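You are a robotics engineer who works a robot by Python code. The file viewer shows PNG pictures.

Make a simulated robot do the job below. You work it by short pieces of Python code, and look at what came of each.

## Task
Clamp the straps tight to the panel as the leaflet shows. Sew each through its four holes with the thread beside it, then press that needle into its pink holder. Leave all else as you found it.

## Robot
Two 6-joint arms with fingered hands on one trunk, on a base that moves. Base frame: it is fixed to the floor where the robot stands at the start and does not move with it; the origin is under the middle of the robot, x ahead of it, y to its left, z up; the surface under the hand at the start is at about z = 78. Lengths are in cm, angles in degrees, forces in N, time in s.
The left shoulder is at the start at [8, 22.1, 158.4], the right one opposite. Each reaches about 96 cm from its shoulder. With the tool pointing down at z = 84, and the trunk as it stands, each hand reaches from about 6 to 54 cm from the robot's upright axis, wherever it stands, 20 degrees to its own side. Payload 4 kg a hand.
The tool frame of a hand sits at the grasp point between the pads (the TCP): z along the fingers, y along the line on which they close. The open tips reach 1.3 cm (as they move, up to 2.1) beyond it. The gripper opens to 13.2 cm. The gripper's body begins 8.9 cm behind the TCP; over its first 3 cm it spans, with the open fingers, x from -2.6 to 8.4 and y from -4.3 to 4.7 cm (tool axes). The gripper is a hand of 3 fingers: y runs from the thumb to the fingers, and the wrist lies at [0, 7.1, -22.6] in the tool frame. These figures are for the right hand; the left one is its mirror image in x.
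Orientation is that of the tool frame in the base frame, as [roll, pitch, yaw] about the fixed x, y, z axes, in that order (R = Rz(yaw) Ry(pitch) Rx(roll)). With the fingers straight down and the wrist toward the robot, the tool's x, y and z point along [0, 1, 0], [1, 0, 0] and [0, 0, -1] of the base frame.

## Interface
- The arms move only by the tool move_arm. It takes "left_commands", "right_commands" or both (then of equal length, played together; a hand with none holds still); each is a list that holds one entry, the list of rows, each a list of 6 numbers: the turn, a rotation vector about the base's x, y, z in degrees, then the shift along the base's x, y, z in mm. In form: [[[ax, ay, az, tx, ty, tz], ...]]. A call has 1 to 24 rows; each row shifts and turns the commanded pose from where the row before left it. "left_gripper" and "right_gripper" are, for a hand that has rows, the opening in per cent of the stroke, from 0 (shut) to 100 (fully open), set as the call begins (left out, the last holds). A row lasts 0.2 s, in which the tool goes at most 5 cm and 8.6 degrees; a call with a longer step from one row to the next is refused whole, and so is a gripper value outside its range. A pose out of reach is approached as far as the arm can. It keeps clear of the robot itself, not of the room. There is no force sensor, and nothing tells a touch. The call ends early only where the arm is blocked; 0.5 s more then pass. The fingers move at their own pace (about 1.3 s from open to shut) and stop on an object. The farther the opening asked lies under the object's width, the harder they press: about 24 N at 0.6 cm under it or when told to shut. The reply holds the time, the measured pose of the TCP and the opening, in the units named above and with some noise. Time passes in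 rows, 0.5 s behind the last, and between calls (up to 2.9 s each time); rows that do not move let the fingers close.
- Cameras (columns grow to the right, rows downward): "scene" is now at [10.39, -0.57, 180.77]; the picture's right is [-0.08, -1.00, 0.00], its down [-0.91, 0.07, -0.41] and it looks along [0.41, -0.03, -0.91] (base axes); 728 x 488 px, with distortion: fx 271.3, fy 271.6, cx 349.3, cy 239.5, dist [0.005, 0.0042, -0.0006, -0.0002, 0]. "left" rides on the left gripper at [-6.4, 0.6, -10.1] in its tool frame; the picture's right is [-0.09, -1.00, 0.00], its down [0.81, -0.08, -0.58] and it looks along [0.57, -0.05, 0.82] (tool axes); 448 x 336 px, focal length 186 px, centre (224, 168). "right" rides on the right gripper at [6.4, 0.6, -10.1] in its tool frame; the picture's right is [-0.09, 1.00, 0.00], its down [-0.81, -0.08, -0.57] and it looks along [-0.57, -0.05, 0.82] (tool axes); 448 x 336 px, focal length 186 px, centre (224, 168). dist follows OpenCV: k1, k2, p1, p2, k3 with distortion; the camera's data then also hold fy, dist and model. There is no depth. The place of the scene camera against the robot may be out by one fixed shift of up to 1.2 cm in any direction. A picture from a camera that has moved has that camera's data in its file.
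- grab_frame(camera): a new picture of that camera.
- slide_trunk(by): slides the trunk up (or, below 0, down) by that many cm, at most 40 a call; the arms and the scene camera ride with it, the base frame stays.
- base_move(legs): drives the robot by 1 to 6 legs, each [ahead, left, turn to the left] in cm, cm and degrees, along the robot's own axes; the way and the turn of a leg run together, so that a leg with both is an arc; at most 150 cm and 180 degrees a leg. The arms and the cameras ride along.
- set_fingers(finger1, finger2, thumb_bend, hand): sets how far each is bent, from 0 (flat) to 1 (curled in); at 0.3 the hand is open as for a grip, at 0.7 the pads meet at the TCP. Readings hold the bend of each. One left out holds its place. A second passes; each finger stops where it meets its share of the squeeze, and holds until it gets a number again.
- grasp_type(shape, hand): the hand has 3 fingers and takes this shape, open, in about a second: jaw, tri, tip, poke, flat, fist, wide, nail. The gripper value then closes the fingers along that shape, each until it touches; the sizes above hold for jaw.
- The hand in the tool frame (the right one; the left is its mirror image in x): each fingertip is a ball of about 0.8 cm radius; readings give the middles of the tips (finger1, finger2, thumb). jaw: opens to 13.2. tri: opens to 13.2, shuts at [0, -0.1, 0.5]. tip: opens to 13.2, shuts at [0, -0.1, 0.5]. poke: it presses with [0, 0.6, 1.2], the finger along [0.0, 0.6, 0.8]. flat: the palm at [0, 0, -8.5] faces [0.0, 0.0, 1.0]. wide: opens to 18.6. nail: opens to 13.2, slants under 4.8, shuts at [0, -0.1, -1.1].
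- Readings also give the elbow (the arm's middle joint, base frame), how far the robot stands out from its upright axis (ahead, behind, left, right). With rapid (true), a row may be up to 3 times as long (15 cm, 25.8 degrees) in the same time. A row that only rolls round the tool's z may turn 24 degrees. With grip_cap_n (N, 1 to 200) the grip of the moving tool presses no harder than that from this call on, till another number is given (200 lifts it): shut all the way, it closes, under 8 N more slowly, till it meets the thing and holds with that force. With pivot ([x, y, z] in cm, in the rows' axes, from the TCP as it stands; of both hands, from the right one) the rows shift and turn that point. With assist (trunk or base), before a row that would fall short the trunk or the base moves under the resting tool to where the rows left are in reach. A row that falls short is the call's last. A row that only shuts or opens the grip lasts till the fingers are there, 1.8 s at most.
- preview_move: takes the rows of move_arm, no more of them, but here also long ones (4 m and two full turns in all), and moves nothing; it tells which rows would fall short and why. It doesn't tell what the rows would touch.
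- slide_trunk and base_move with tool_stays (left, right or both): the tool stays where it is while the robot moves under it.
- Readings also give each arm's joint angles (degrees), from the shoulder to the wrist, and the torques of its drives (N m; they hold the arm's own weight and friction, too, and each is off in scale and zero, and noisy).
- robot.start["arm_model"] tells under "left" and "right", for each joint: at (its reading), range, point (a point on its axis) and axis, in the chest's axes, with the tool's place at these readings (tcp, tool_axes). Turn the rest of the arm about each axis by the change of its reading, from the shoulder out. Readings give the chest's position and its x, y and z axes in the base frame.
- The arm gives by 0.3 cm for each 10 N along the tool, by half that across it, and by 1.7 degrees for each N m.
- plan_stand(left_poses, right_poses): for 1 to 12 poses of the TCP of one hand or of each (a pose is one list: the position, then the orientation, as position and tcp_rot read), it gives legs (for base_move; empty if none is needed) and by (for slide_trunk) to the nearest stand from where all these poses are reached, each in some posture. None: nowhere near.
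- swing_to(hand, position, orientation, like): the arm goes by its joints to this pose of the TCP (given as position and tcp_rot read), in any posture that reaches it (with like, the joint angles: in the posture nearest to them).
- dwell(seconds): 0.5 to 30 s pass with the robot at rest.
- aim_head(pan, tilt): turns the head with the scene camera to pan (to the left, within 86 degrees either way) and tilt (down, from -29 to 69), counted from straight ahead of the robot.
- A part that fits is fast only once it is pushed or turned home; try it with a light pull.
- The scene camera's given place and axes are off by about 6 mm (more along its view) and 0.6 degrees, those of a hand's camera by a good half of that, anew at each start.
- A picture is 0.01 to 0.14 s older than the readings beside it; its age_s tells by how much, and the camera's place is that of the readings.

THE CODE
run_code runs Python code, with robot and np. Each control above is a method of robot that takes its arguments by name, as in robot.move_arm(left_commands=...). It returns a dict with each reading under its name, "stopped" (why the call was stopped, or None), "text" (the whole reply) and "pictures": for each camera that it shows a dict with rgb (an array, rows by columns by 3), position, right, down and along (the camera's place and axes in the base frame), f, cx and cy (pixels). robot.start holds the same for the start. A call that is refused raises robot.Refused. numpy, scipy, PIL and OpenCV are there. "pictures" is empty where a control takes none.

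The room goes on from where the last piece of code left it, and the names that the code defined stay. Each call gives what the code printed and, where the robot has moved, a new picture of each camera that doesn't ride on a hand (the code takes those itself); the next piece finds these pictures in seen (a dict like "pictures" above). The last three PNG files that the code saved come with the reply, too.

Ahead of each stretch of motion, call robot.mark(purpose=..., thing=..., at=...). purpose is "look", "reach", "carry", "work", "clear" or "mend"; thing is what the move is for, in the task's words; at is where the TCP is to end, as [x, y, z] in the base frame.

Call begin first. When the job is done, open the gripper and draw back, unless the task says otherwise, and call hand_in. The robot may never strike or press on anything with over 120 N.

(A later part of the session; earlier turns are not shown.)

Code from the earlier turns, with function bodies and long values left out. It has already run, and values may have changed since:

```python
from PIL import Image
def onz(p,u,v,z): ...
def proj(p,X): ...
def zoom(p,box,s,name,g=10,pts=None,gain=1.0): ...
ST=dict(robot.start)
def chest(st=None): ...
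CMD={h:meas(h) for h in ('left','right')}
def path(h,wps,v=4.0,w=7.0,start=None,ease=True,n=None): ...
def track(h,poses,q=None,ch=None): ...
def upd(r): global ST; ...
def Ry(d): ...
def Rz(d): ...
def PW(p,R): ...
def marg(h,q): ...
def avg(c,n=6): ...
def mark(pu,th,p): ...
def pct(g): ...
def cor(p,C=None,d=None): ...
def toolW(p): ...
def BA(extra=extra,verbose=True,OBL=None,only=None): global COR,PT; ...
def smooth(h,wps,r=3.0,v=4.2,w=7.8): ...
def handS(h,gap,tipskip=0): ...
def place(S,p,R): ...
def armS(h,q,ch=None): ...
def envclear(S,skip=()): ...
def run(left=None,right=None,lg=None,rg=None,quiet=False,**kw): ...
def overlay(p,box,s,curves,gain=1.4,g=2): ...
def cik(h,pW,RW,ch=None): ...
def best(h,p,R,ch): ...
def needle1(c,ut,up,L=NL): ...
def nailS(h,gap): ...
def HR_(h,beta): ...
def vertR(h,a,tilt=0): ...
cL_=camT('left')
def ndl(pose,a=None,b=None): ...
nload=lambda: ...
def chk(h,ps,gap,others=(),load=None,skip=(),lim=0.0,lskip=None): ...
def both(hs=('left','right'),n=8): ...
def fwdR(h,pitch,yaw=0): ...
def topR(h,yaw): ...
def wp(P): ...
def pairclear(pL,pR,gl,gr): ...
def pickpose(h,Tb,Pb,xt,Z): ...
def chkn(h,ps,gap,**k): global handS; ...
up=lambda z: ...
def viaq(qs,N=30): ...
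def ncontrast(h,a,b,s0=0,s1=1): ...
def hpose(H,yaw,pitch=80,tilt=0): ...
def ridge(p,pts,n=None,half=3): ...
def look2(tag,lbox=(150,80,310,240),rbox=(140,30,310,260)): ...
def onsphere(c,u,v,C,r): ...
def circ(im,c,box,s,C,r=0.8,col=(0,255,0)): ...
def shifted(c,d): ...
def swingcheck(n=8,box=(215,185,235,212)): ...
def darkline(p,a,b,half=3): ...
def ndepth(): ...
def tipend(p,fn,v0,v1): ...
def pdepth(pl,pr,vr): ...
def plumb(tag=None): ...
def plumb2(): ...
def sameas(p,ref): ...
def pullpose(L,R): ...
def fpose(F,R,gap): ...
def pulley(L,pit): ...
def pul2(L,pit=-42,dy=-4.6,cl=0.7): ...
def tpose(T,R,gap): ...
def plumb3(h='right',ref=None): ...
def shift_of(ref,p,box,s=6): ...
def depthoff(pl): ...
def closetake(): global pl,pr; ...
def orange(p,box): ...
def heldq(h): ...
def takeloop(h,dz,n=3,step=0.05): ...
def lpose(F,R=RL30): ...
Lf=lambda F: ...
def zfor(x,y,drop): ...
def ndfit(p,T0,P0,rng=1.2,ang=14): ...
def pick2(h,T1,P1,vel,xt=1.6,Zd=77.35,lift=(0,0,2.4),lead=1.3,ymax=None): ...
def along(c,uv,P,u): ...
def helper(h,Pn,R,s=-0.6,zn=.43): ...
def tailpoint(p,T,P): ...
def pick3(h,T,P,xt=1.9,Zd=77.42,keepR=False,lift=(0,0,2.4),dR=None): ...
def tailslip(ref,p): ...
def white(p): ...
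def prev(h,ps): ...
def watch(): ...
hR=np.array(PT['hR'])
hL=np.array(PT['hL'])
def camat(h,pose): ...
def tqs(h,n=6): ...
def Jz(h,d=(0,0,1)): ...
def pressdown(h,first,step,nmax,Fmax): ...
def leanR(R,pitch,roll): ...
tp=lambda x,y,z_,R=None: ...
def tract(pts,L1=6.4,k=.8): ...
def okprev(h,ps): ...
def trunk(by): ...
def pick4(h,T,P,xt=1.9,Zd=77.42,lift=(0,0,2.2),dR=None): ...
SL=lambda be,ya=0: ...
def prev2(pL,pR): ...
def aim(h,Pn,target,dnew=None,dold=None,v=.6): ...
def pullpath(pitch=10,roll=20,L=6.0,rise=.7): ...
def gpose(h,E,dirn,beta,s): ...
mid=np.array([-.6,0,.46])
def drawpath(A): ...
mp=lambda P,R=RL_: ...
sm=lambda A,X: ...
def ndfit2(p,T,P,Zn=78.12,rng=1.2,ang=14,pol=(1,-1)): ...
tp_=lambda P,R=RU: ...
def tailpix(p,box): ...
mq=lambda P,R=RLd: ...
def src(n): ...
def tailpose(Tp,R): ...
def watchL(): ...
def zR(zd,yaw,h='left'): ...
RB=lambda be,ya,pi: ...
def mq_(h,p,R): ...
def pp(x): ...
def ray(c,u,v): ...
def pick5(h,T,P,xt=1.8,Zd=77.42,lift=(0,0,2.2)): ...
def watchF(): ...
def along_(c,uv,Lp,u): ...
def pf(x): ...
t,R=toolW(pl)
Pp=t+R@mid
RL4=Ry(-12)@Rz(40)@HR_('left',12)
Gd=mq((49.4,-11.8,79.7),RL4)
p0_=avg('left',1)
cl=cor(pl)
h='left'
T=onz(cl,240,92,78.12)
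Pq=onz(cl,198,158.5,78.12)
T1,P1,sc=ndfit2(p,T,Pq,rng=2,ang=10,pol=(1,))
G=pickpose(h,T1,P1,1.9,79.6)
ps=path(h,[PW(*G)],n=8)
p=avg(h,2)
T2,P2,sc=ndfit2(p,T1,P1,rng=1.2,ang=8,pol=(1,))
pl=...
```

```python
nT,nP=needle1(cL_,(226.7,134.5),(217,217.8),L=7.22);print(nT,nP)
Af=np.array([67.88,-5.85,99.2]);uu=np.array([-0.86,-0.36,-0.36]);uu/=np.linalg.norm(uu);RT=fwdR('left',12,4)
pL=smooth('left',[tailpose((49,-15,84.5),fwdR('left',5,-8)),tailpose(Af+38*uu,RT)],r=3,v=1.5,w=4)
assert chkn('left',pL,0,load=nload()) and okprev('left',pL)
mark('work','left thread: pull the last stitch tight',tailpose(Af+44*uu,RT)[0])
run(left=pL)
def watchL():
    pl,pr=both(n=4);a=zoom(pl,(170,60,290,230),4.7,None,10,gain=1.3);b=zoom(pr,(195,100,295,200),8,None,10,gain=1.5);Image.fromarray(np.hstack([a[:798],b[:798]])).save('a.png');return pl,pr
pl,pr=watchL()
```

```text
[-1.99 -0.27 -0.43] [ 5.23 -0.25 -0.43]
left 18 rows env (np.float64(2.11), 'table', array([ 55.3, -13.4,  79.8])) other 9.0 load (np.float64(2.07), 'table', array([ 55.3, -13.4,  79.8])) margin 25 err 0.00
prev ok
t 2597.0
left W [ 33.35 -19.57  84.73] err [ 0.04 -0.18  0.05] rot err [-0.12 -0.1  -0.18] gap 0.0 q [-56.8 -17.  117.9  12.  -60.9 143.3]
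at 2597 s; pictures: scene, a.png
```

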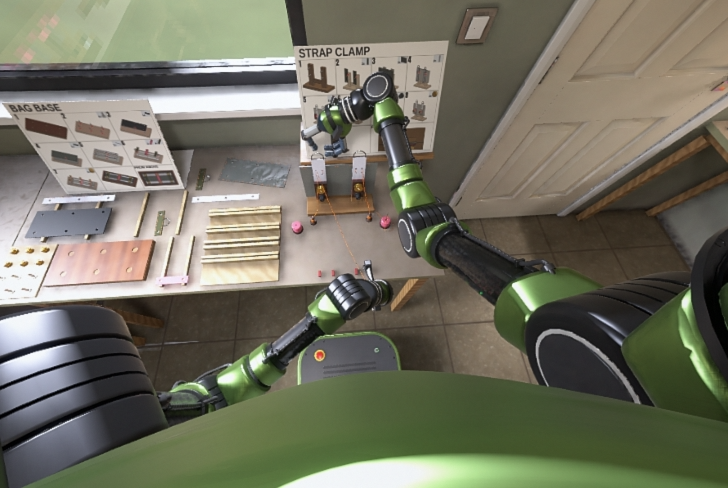

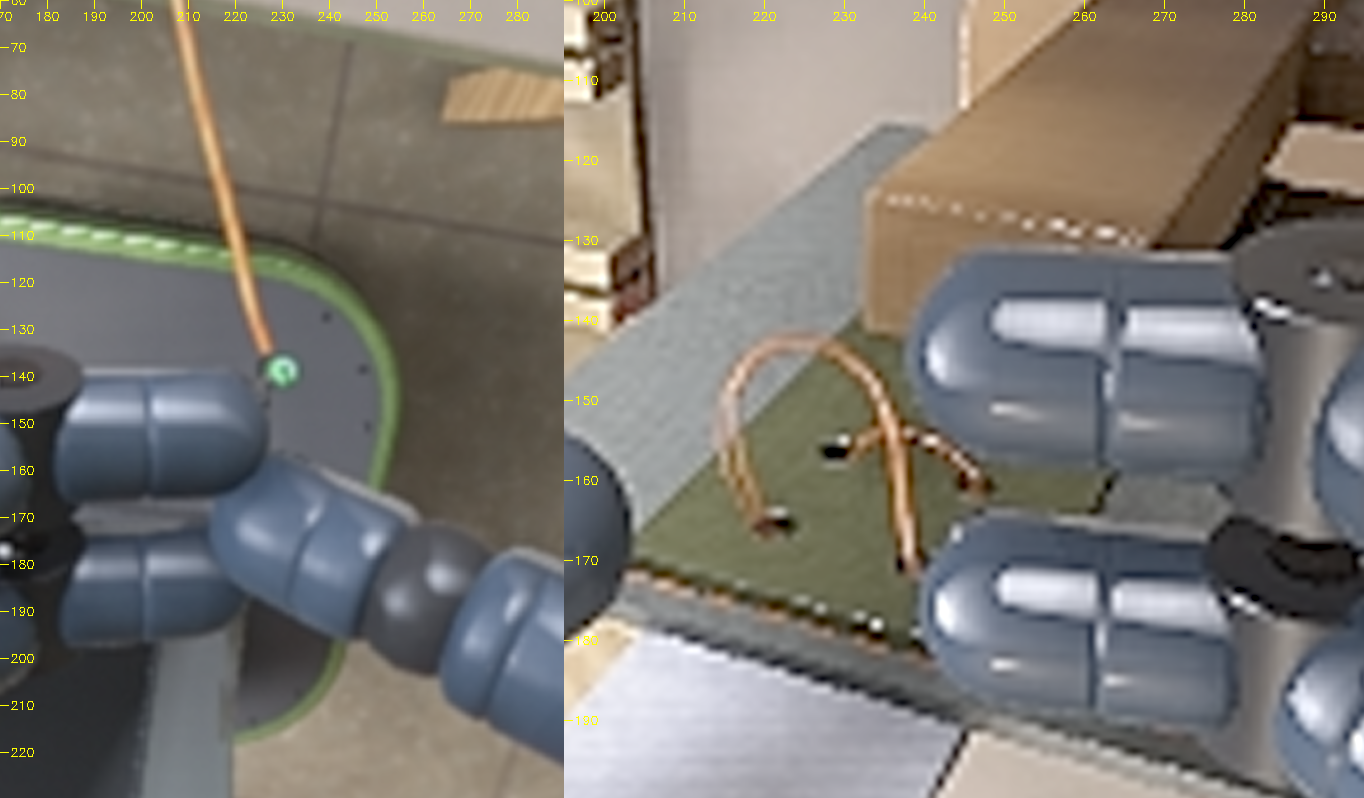

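```python
pr['d']=np.zeros(6);cr=cor(pr)
pts=[(220,166),(217,160),(215,153),(216.5,147),(220,143.8),(225,142.8),(231,145),(235,150),(237,158),(238,170)]
X=np.array([onz(cr,*q,99.2) for q in pts]);Ll=np.linalg.norm(np.diff(X,axis=0),axis=1).sum();print(Ll)
Lp_=38+Ll-1.9+.6;print(Lp_)
ps=path('left',[PW(*tailpose(Af+Lp_*uu,RT))],v=0.7);assert okprev('left',ps)
run(left=ps)
pl,pr=watchL();print(ST['left_fingertips'])
ps_=avg('scene',8);Image.fromarray(zoom(ps_,(290,150,380,240),10,None,20)).save('b.png')
```

```text
6.167185034325019
42.86718503432502
prev ok
t 2600.5
left W [ 29.19 -21.22  82.91] err [ 0.06 -0.07 -0.02] rot err [-0.13 -0.05 -0.13] gap 0.0 q [-66.6 -18.  115.7   4.9 -56.3 153.9]
[[-1.15, 0.47, -1.15], [1.18, 0.56, -1.06], [0.03, -0.59, -1.31]]
at 2601 s; pictures: scene, a.png, b.png
```

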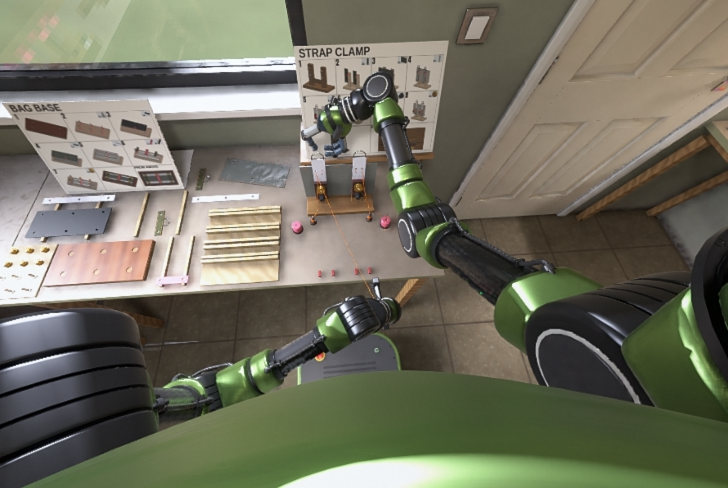

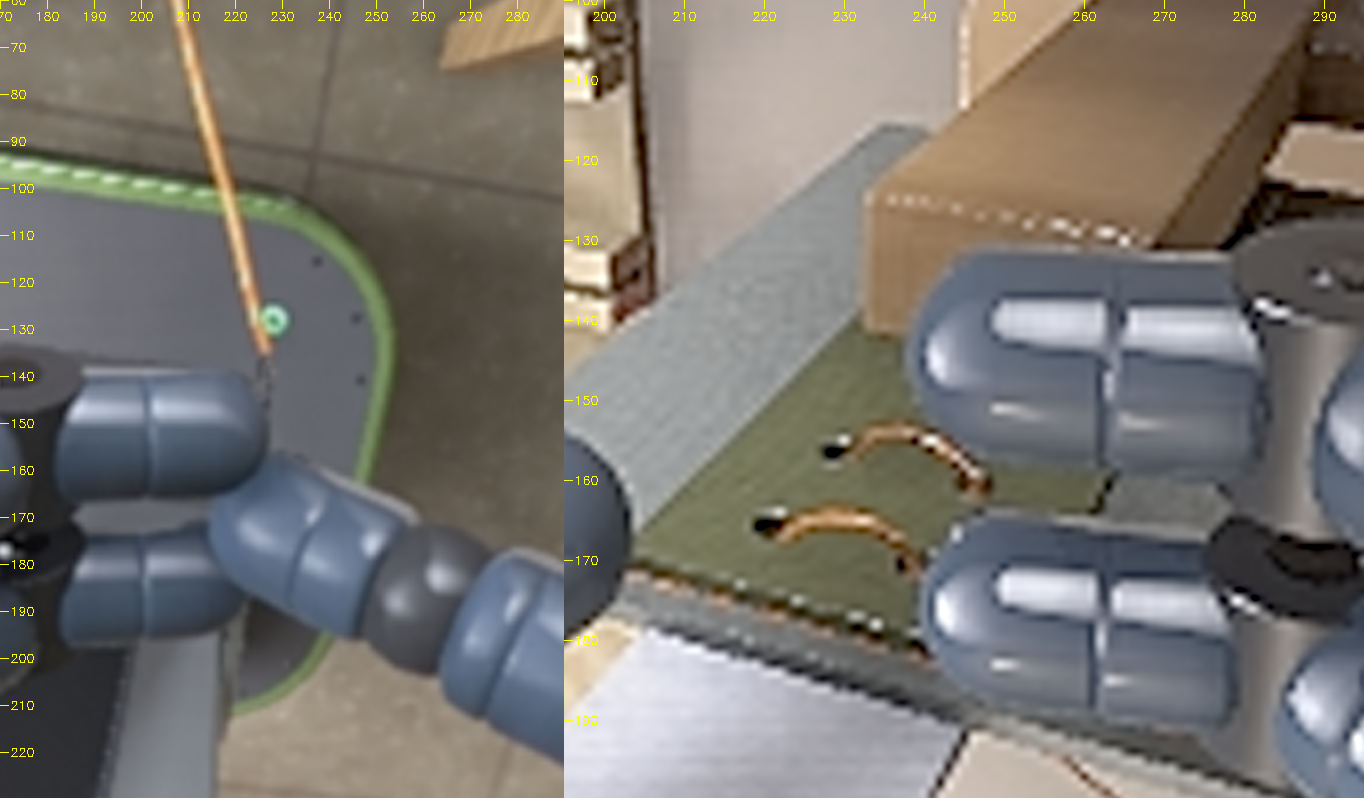

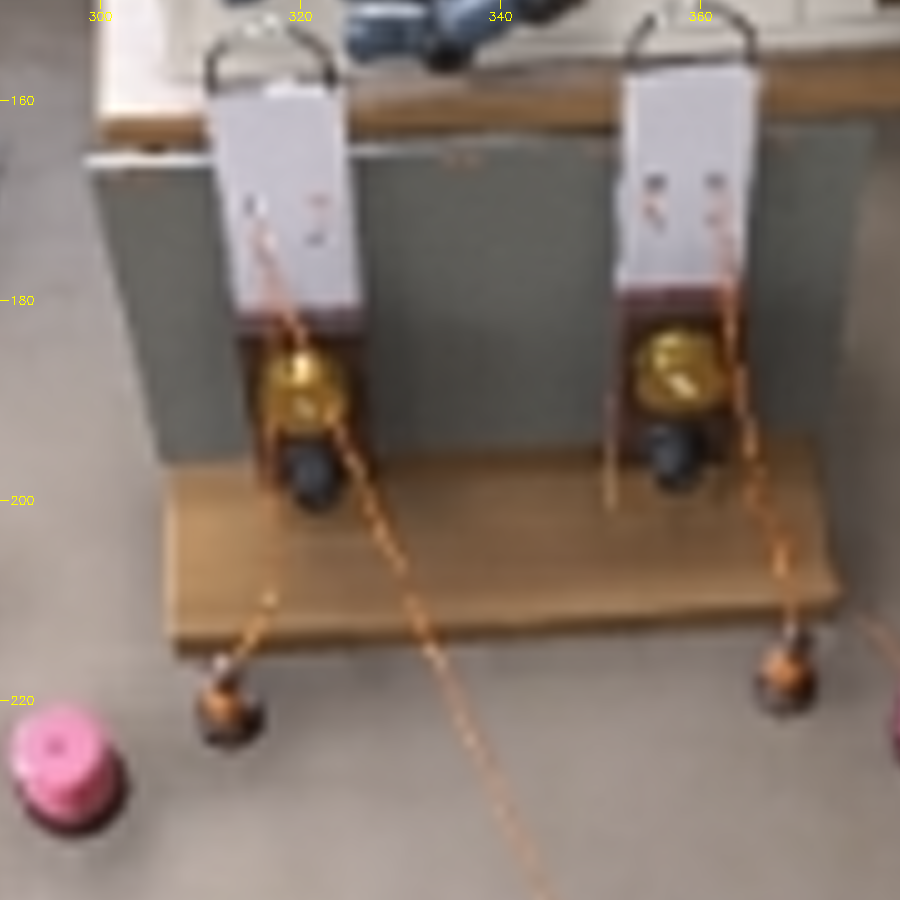

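```python
Lp_+=1.5;run(left=path('left',[PW(*tailpose(Af+Lp_*uu,RT))],v=0.35))
pl,pr=watchL();print(ST['left_fingertips'],ST['left_joint torques'])
ps_=avg('scene',8);Image.fromarray(zoom(ps_,(290,150,380,240),10,None,20)).save('b.png')
```

```text
t 2602.0
left W [ 27.8  -21.79  82.59] err [-0.04 -0.1   0.2 ] rot err [-0.19 -0.07 -0.09] gap 0.0 q [-69.6 -18.  114.8   2.5 -55.2 157.4]
[[-1.15, 0.47, -1.15], [1.18, 0.56, -1.06], [0.03, -0.59, -1.31]] [-1.47, 1.92, -0.86, 8.69, 0.21, 0.71, -0.03]
at 2602 s; pictures: scene, a.png, b.png
```

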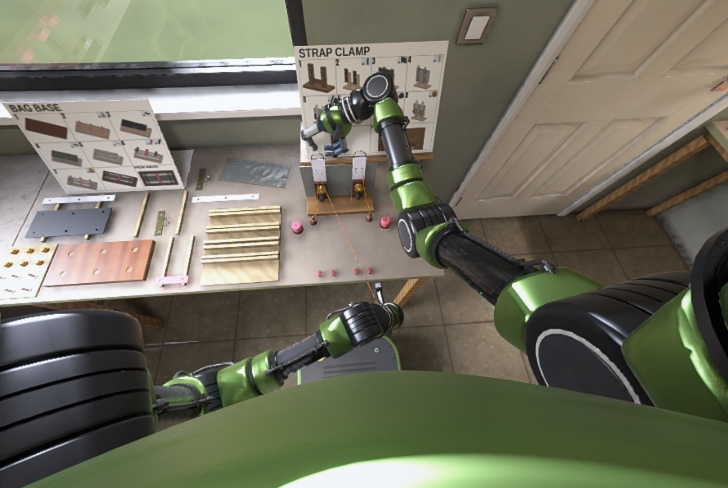

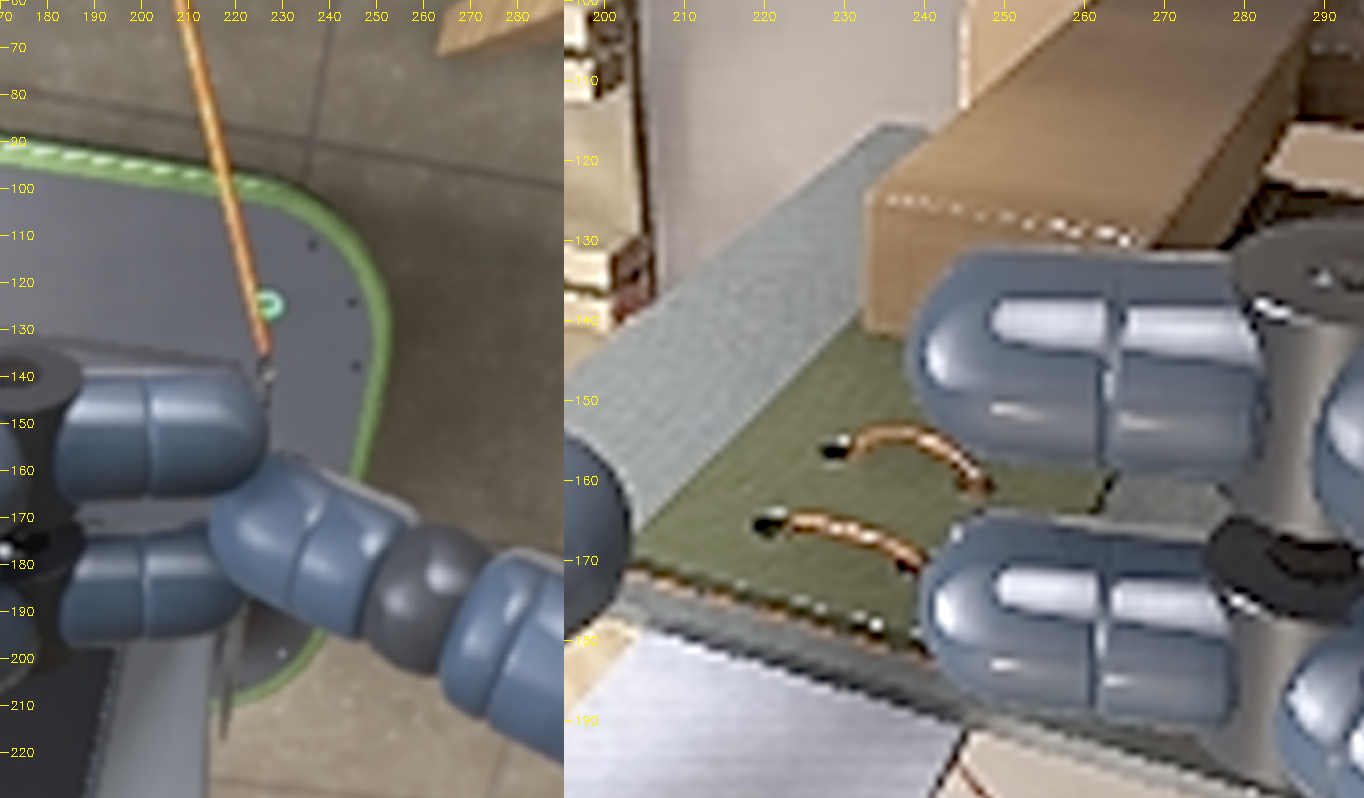

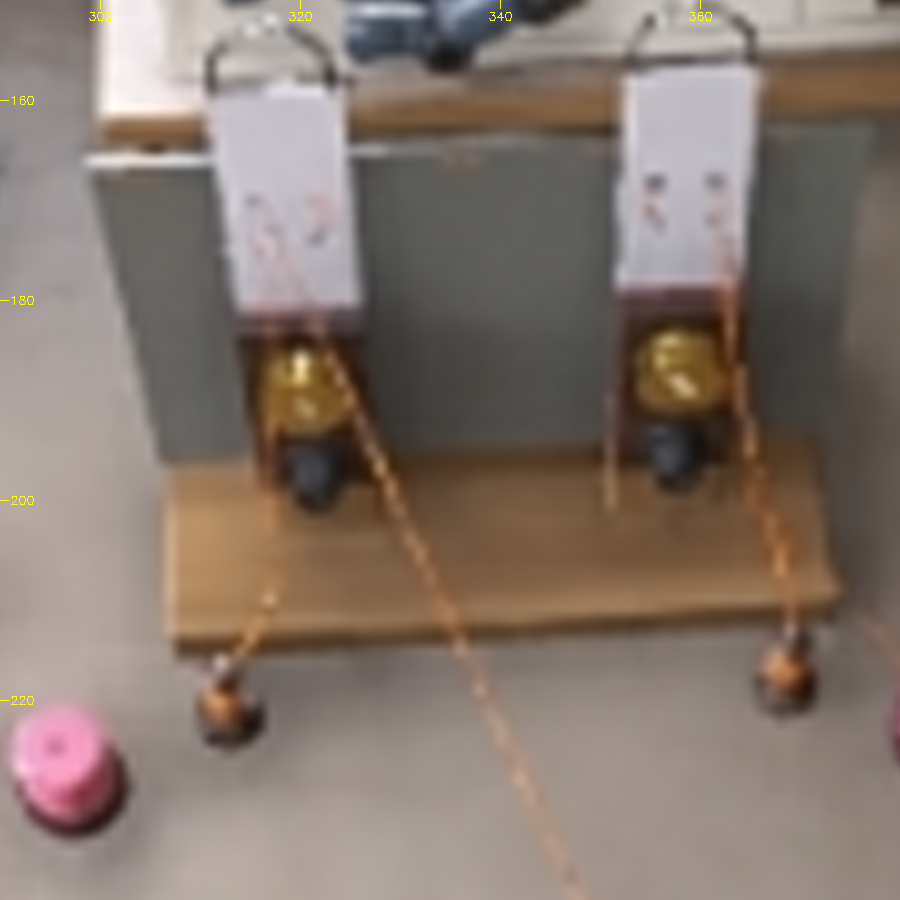

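```python
Lp_+=1.2;run(left=path('left',[PW(*tailpose(Af+Lp_*uu,RT))],v=0.3))
pl,pr=watchL();print(Lp_,ST['left_fingertips'],ST['left_joint torques'])
ps_=avg('scene',8);Image.fromarray(zoom(ps_,(290,150,380,240),10,None,20)).save('b.png')
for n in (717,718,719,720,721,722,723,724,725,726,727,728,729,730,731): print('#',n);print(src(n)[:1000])
```

```text
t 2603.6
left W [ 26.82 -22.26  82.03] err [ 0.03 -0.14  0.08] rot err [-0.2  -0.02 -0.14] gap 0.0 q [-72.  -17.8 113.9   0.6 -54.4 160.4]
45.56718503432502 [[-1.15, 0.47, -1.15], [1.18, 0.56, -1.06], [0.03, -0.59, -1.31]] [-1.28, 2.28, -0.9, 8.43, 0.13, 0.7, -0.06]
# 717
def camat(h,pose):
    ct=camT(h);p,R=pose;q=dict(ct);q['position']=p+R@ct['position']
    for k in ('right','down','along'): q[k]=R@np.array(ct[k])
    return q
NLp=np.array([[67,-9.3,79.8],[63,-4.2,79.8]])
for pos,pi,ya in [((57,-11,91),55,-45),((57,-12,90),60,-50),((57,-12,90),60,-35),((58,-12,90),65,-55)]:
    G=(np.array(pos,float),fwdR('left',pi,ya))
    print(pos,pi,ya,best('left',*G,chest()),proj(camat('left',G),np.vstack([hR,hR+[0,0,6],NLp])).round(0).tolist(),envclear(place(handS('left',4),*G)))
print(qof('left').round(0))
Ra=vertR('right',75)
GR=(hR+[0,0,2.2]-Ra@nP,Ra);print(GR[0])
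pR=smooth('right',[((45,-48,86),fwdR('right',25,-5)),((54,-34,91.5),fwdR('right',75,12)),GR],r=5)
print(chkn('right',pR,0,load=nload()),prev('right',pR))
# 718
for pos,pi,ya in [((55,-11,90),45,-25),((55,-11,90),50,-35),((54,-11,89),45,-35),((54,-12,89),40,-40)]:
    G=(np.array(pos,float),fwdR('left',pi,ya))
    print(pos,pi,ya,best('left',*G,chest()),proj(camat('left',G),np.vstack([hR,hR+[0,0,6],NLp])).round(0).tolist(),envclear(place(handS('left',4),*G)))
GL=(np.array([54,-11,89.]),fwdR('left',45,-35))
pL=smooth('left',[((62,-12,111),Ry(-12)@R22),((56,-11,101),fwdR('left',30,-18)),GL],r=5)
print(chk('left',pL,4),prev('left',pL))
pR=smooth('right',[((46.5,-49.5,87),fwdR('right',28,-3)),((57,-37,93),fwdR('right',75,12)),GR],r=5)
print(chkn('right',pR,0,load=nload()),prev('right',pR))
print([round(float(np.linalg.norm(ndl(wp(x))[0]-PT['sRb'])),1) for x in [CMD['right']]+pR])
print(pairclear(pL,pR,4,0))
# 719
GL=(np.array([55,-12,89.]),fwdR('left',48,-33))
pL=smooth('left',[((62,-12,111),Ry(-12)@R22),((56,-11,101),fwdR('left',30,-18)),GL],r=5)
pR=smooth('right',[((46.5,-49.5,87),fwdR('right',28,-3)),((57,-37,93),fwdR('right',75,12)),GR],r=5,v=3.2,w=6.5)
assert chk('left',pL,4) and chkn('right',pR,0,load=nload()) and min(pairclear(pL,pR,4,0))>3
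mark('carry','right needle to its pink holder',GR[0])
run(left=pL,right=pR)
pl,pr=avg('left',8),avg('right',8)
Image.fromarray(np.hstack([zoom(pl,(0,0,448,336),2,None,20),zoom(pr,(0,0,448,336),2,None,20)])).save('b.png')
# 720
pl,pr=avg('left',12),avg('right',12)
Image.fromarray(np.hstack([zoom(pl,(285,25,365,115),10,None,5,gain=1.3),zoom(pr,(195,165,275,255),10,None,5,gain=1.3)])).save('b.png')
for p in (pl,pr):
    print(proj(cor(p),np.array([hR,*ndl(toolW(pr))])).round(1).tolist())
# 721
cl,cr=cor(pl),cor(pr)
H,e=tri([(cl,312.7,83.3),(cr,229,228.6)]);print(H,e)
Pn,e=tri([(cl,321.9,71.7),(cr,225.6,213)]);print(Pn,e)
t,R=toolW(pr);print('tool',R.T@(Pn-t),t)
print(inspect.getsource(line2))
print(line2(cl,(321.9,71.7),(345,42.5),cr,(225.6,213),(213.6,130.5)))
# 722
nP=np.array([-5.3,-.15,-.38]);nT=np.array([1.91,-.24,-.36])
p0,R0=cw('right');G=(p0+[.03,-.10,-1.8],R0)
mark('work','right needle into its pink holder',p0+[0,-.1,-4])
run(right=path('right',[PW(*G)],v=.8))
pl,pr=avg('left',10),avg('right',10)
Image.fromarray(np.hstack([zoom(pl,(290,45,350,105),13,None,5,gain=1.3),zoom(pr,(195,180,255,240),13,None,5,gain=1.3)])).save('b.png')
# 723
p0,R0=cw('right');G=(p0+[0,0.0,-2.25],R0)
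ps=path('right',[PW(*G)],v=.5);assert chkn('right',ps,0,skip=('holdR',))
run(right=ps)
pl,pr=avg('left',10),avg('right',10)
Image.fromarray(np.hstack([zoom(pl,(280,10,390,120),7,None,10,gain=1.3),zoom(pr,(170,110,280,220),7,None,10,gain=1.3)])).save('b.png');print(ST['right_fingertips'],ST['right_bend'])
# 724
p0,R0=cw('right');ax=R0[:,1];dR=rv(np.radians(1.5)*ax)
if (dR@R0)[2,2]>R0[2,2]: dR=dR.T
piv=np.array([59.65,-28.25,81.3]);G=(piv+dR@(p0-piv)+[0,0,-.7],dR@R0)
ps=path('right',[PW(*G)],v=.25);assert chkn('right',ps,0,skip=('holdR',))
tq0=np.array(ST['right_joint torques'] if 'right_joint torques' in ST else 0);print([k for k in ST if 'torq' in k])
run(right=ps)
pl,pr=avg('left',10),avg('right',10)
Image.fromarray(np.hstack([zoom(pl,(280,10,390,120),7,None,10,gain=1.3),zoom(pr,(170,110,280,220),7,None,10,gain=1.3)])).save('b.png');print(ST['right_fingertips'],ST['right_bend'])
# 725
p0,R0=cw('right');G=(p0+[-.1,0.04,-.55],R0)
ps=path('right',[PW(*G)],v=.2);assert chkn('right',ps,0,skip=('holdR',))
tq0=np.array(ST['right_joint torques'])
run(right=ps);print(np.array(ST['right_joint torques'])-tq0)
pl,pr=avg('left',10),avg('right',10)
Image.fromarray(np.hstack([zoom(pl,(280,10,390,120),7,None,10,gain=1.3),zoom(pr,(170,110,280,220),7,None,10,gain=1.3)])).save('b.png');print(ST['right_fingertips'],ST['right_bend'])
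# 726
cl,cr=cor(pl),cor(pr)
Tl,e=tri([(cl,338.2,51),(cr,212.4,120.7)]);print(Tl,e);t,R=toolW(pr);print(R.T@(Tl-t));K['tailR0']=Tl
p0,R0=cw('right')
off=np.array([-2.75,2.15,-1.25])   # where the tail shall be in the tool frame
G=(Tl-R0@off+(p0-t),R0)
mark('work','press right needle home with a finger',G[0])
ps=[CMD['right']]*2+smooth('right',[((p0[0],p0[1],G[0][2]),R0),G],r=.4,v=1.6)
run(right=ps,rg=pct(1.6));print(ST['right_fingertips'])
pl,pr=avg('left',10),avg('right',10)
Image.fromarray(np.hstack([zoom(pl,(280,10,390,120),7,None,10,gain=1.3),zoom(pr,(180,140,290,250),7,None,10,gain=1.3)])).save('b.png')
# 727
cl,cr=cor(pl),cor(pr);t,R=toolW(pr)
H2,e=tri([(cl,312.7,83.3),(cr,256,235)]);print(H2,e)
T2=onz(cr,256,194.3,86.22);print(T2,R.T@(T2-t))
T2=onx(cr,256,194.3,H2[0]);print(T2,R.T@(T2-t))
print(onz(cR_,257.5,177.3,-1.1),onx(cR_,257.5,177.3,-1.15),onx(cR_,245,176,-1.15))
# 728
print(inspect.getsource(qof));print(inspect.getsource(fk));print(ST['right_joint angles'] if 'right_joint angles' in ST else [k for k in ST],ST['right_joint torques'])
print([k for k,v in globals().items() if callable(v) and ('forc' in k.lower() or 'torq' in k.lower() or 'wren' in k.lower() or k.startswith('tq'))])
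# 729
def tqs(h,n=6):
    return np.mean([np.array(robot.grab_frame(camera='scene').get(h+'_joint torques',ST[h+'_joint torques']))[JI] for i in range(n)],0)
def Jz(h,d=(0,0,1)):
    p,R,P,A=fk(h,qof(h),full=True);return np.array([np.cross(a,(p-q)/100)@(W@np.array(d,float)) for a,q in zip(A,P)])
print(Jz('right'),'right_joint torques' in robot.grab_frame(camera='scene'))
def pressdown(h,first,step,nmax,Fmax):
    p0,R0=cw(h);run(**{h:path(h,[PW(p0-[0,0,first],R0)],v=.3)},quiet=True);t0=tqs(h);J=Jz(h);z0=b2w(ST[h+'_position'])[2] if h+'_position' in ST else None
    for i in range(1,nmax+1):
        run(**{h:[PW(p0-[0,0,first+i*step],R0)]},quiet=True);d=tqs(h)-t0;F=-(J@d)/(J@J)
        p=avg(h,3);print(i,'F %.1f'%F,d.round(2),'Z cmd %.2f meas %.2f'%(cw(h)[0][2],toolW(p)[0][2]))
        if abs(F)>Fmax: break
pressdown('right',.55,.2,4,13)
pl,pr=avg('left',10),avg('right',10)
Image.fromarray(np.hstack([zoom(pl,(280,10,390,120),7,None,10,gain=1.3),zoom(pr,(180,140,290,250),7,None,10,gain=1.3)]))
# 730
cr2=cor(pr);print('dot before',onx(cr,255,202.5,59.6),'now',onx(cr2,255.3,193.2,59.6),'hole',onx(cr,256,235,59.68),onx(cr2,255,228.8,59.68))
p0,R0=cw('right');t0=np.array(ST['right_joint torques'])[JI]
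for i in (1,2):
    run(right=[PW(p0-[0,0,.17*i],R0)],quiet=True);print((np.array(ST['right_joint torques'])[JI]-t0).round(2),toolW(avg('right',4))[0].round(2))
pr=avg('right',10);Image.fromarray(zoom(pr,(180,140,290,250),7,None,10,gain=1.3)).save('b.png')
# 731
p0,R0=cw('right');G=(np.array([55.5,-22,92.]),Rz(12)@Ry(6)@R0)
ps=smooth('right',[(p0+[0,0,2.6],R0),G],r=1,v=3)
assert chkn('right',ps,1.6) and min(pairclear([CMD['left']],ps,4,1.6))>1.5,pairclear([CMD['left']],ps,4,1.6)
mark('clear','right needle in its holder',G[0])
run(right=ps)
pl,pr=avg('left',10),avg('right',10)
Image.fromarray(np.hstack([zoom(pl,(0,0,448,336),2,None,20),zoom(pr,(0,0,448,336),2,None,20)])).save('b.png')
at 2604 s; pictures: scene, a.png, b.png
```

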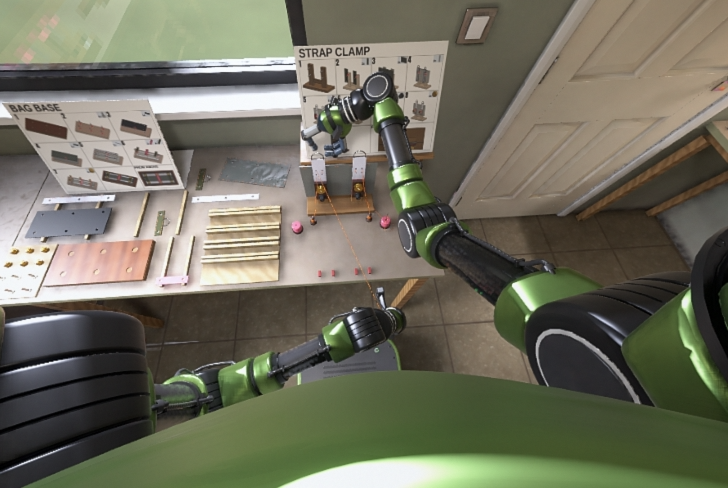

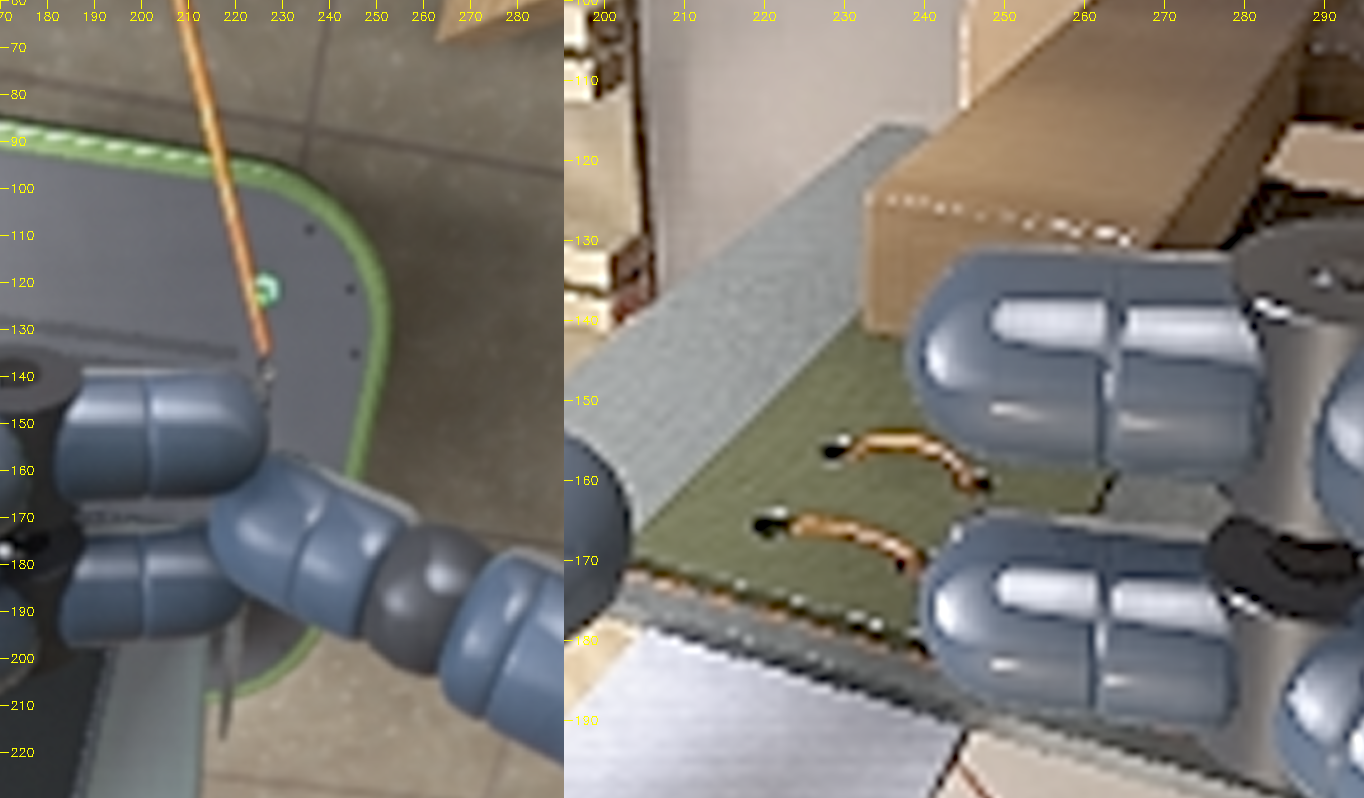

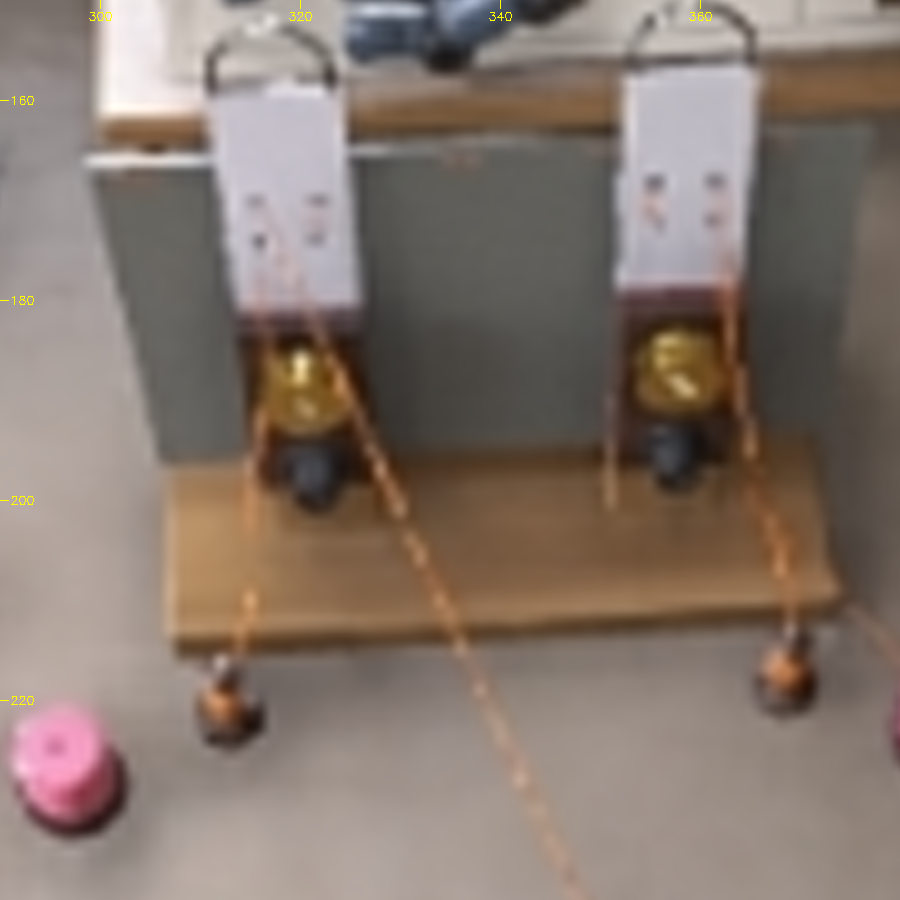

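```python
print(hL,hR)
for an in (105,90,75,60,45):
    Ra=vertR('left',an);G=(hL+[0,0,2.2]-Ra@nP,Ra);Gf=(hL-[0,0,2.7]-Ra@nP,Ra)
    print(an,Ra[:,2].round(2),Ra[:,0].round(2),G[0].round(1),best('left',*G,chest())[:36],best('left',*Gf,chest())[:36],envclear(place(nailS('left',1.6),*Gf),('holdL',)),envclear(armS('left',min(cik('left',*Gf,chest()),key=lambda q:-marg('left',q)))) if cik('left',*Gf,chest()) is not None else None)
for pos,pi,ya in [((55,-13.4,89),48,33),((55,-12,90),50,40),((56,-11,92),50,45),((57,-11,93),50,55)]:
    G=(np.array(pos,float),fwdR('right',pi,ya))
    print(pos,pi,ya,best('right',*G,chest())[:36],proj(camat('right',G),np.vstack([hL,hL+[0,0,6],PT['sLa']])).round(0).tolist(),envclear(place(handS('right',2.2),*G)))
```

```text
[59.85  2.96 81.26] [ 59.63 -27.98  81.42]
105 [0.97 0.26 0.  ] [-0. -0. -1.] [60.2  3.3 88.7] [-13, -15, 85, 147, -24, -59] m16 |  [-13, -11, 72, 155, -32, -69] m8 | [ (np.float64(0.5066022162240325), 'table') (np.float64(2.3988630243350944), 'table')
90 [ 1. -0.  0.] [-0. -0. -1.] [60.3  3.2 88.7] [1, -15, 84, 111, -45, -29] m51 | [1 [1, -10, 71, 119, -49, -40] m45 | [1 (np.float64(-0.013720376771997778), 'table') (np.float64(2.004507642297746), 'table')
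75 [ 0.97 -0.26  0.  ] [-0. -0. -1.] [60.3  3.1 88.7] [12, -10, 80, 98, -69, -21] m46 | [1 [12, -5, 67, 101, -70, -31] m44 | [1 (np.float64(-0.8512917449996653), 'rack') (np.float64(1.2275270865338204), 'rack')
60 [ 0.87 -0.5   0.  ] [-0. -0. -1.] [60.3  3.  88.7] [18, -2, 73, 90, -89, -20] m26 | [18 [18, 3, 58, 91, -89, -30] m26 | [18, (np.float64(-0.9108001527848213), 'rack') (np.float64(1.1637939669908626), 'rails')
45 [ 0.71 -0.71  0.  ] [-0. -0. -1.] [60.3  2.8 88.7] [20, 8, 61, 84, -105, -22] m9 | [20, [20, 14, 42, 81, -103, -35] m11 | [2 (np.float64(-2.7608001527848227), 'rails') (np.float64(-0.667781688292358), 'rails')
(55, -13.4, 89) 48 33 [-10, -9, 106, 56, -77, 46] m37 | [- [[134.0, 80.0], [99.0, 37.0], [185.0, -407.0]] (np.float64(7.607161892213897), 'nutR')
(55, -12, 90) 50 40 [-9, -7, 105, 59, -83, 41] m31 | [-9 [[159.0, 85.0], [135.0, 45.0], [274.0, -290.0]] (np.float64(7.669560141333947), 'nutR')
(56, -11, 92) 50 45 [-9, -3, 104, 60, -89, 42] m25 | [-9 [[173.0, 98.0], [155.0, 65.0], [298.0, -164.0]] (np.float64(6.6313450150439355), 'nutR')
(57, -11, 93) 50 55 [-7, 3, 99, 62, -100, 36] m14 | [-7, [[185.0, 99.0], [171.0, 67.0], [322.0, -110.0]] (np.float64(5.335918530064731), 'nutR')
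at 2604 s; pictures: none, as the robot has not moved
```

```python
Ra=vertR('left',96);GLh=(hL+[0,0,2.2]-Ra@nP,Ra)
pL0=path('left',[PW(*tailpose(Af+(Lp_+.45)*uu,RT))],v=0.25)
CM=CMD['left'];CMD['left']=pL0[-1]
for wl in ([((35,-14,87),fwdR('left',28,-18)),((48,-2,91.5),fwdR('left',68,-18)),((57,2.5,90.5),fwdR('left',87,-2)),GLh],
           [((35,-14,87),fwdR('left',25,-25)),((48,-2,91.5),fwdR('left',65,-25)),((57,2.5,90.5),fwdR('left',87,-6)),GLh]):
    pL=smooth('left',wl,r=4,v=3.2,w=6.5);Q_,E_=track('left',pL);print(Q_[::3].round(0).astype(int).tolist(),np.abs(np.diff(Q_,axis=0)).max(),chkn('left',pL,0,load=nload()))
CMD['left']=CM
print([round(float(np.linalg.norm(ndl(wp(x))[0]-Af))) for x in pL])
GRh=(np.array([56,-11.5,92.]),fwdR('right',50,45))
pR0=smooth('right',[((72,-11,106.5),Rz(4)@HR_('right',-24)),((70,-14,110.5),Rz(8)@Ry(-6)@HR_('right',-18)),((60,-16,108.5),fwdR('right',42,22)),GRh],r=3,v=3.2)
print(chkn('right',pR0,2.2),len(pR0));pR=[CMD['right']]*max(len(pL)-len(pR0),0)+pR0;print(pairclear(pL,pR,0,2.2))
```

```text
left 17 rows env (np.float64(4.87), 'table', array([60.2,  3.3, 88.7])) other 9.0 load (np.float64(1.94), 'holdL', array([60.2,  3.3, 88.7])) margin 17 err 0.01
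[[-70, -19, 115, 3, -54, 155], [-52, -27, 124, 23, -55, 113], [-30, -33, 126, 42, -53, 71], [-5, -33, 120, 66, -59, 30], [3, -27, 107, 84, -54, 3], [-3, -18, 89, 113, -39, -29]] 15.120049478751511 True
left 18 rows env (np.float64(4.87), 'table', array([60.2,  3.3, 88.7])) other 9.0 load (np.float64(1.94), 'holdL', array([60.2,  3.3, 88.7])) margin 18 err 0.01
[[-70, -19, 115, 4, -54, 154], [-50, -25, 123, 27, -61, 110], [-26, -30, 126, 45, -66, 68], [0, -30, 120, 64, -72, 31], [8, -26, 108, 79, -66, 7], [2, -19, 93, 102, -48, -19]] 14.932773096897563 True
[45, 42, 40, 38, 35, 32, 30, 27, 25, 23, 21, 20, 18, 17, 16, 15, 15, 15]
right 15 rows env (np.float64(1.27), 'ring2R', array([ 70.4, -13. , 109. ])) other 9.0 load (9, '') margin 10 err 0.00
True 15
[13.8, 14.2, 14.8, 14.9, 15.9, 17.1, 18.3, 19.7, 21.5, 22.4, 20.6, 18.8, 16.9, 14.3, 11.7, 9.7, 8.1, 7.5]
at 2604 s; pictures: none, as the robot has not moved
```

```python
mark('work','left thread: pull the last stitch tight',wp(pL0[-1])[0])
run(left=pL0,quiet=True);pl,pr=watchL()
wl=[((35,-14,87),fwdR('left',25,-25)),((48,-2,91.5),fwdR('left',65,-25)),((57,2.5,90.5),fwdR('left',87,-6)),GLh]
pL=smooth('left',wl,r=4,v=2.7,w=5.4);pR=[CMD['right']]*max(len(pL)-len(pR0),0)+pR0
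assert chkn('left',pL,0,load=nload()) and min(pairclear(pL,pR,0,2.2))>4 and prev2(pL,pR)
mark('carry','left needle to its pink holder',GLh[0])
run(left=pL,right=pR)
pl,pr=avg('left',10),avg('right',10)
Image.fromarray(np.hstack([zoom(pl,(0,0,448,336),2,None,20),zoom(pr,(0,0,448,336),2,None,20)])).save('b.png')
for p in (pl,pr):
    p['d']=np.zeros(6);print(proj(cor(p),np.array([hL,*ndl(toolW(pl))])).round(1).tolist())
```

```text
left 22 rows env (np.float64(4.87), 'table', array([60.2,  3.3, 88.7])) other 9.0 load (np.float64(1.94), 'holdL', array([60.2,  3.3, 88.7])) margin 17 err 0.01
prev2 True ['every row is in reach']
t 2610.3
left W [60.16  3.01 88.77] err [-0.09 -0.25  0.08] rot err [-0.19 -0.21 -0.03] gap 0.0 q [ -5.  -15.8  85.6 121.7 -35.9 -37.1]
right W [ 56.02 -11.61  91.9 ] err [ 0.02 -0.11 -0.1 ] rot err [ 0.14 -0.15 -0.14] gap 2.21 q [ -8.6  -3.9 105.2  60.  -89.4  41.3]
[[212.0, 234.1], [226.7, 134.5], [217.0, 217.8]]
[[169.9, 96.1], [134.7, 34.4], [164.7, 86.7]]
at 2610 s; pictures: scene, a.png, b.png
```

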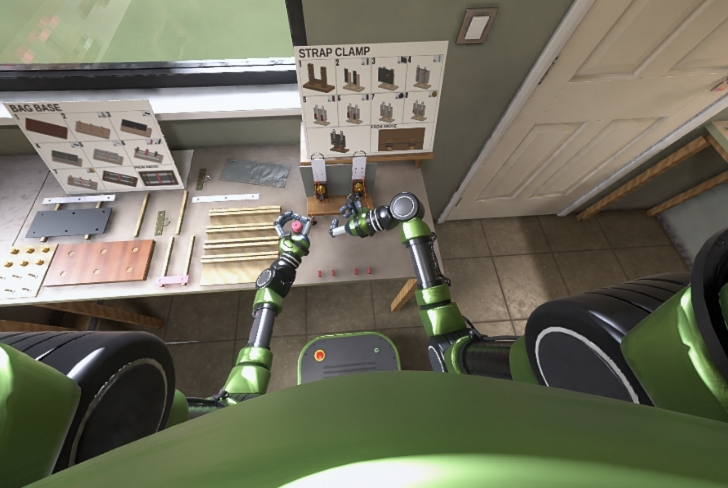

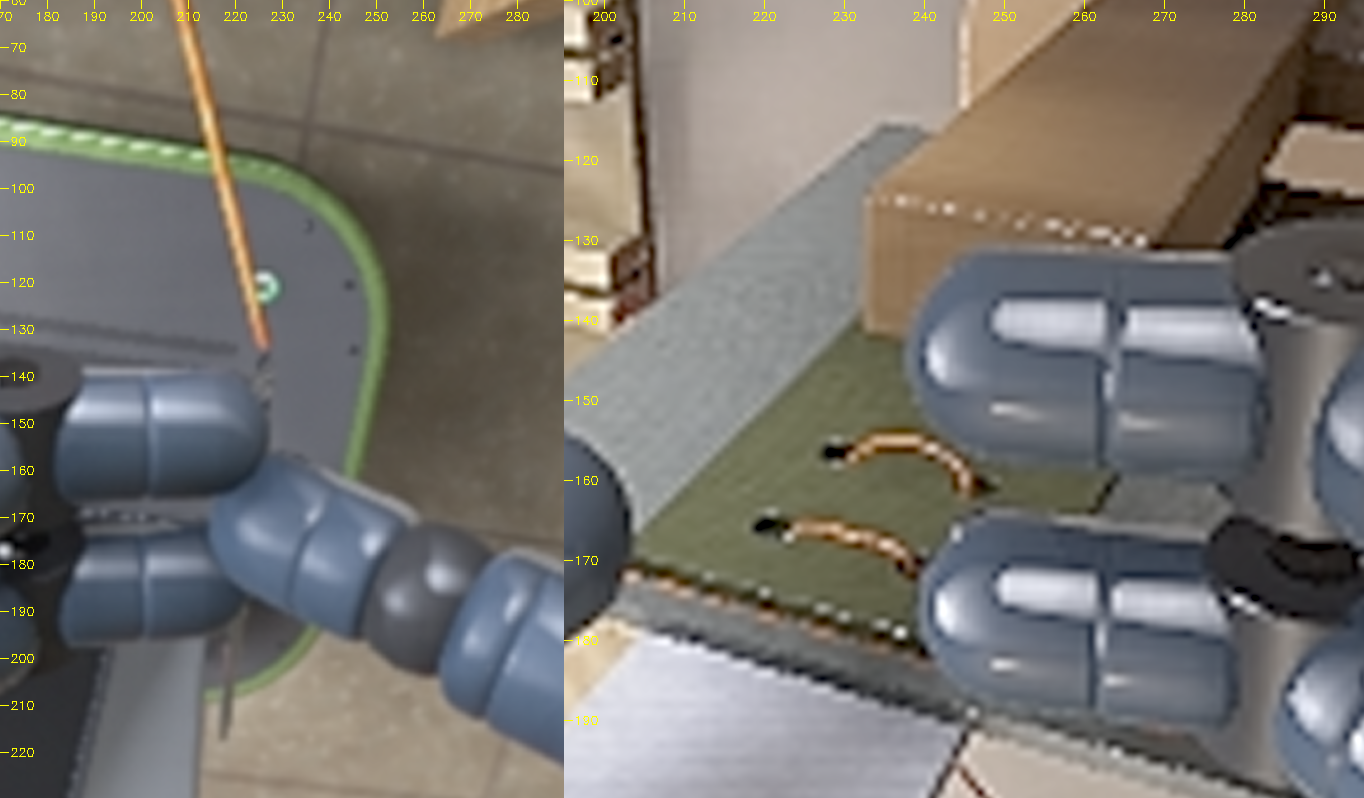

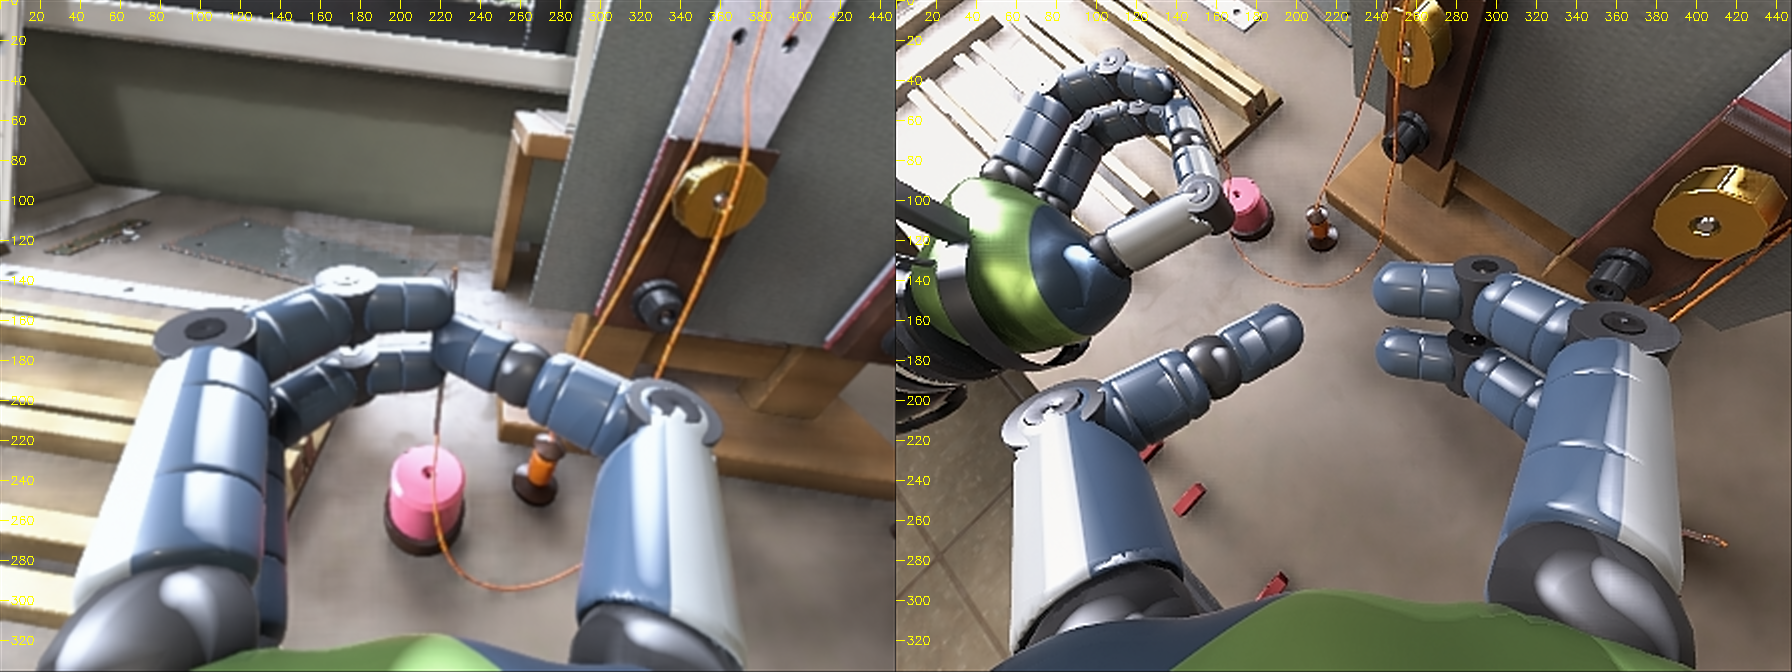

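```python
pl,pr=avg('left',16),avg('right',16);pl['d']=np.zeros(6);pr['d']=np.zeros(6)
Image.fromarray(np.hstack([zoom(pl,(190,180,250,255),12,None,5,gain=1.1),zoom(pr,(125,30,200,120),10,None,5,gain=1.2)])).save('b.png')
```

```text
at 2610 s; pictures: b.png
```

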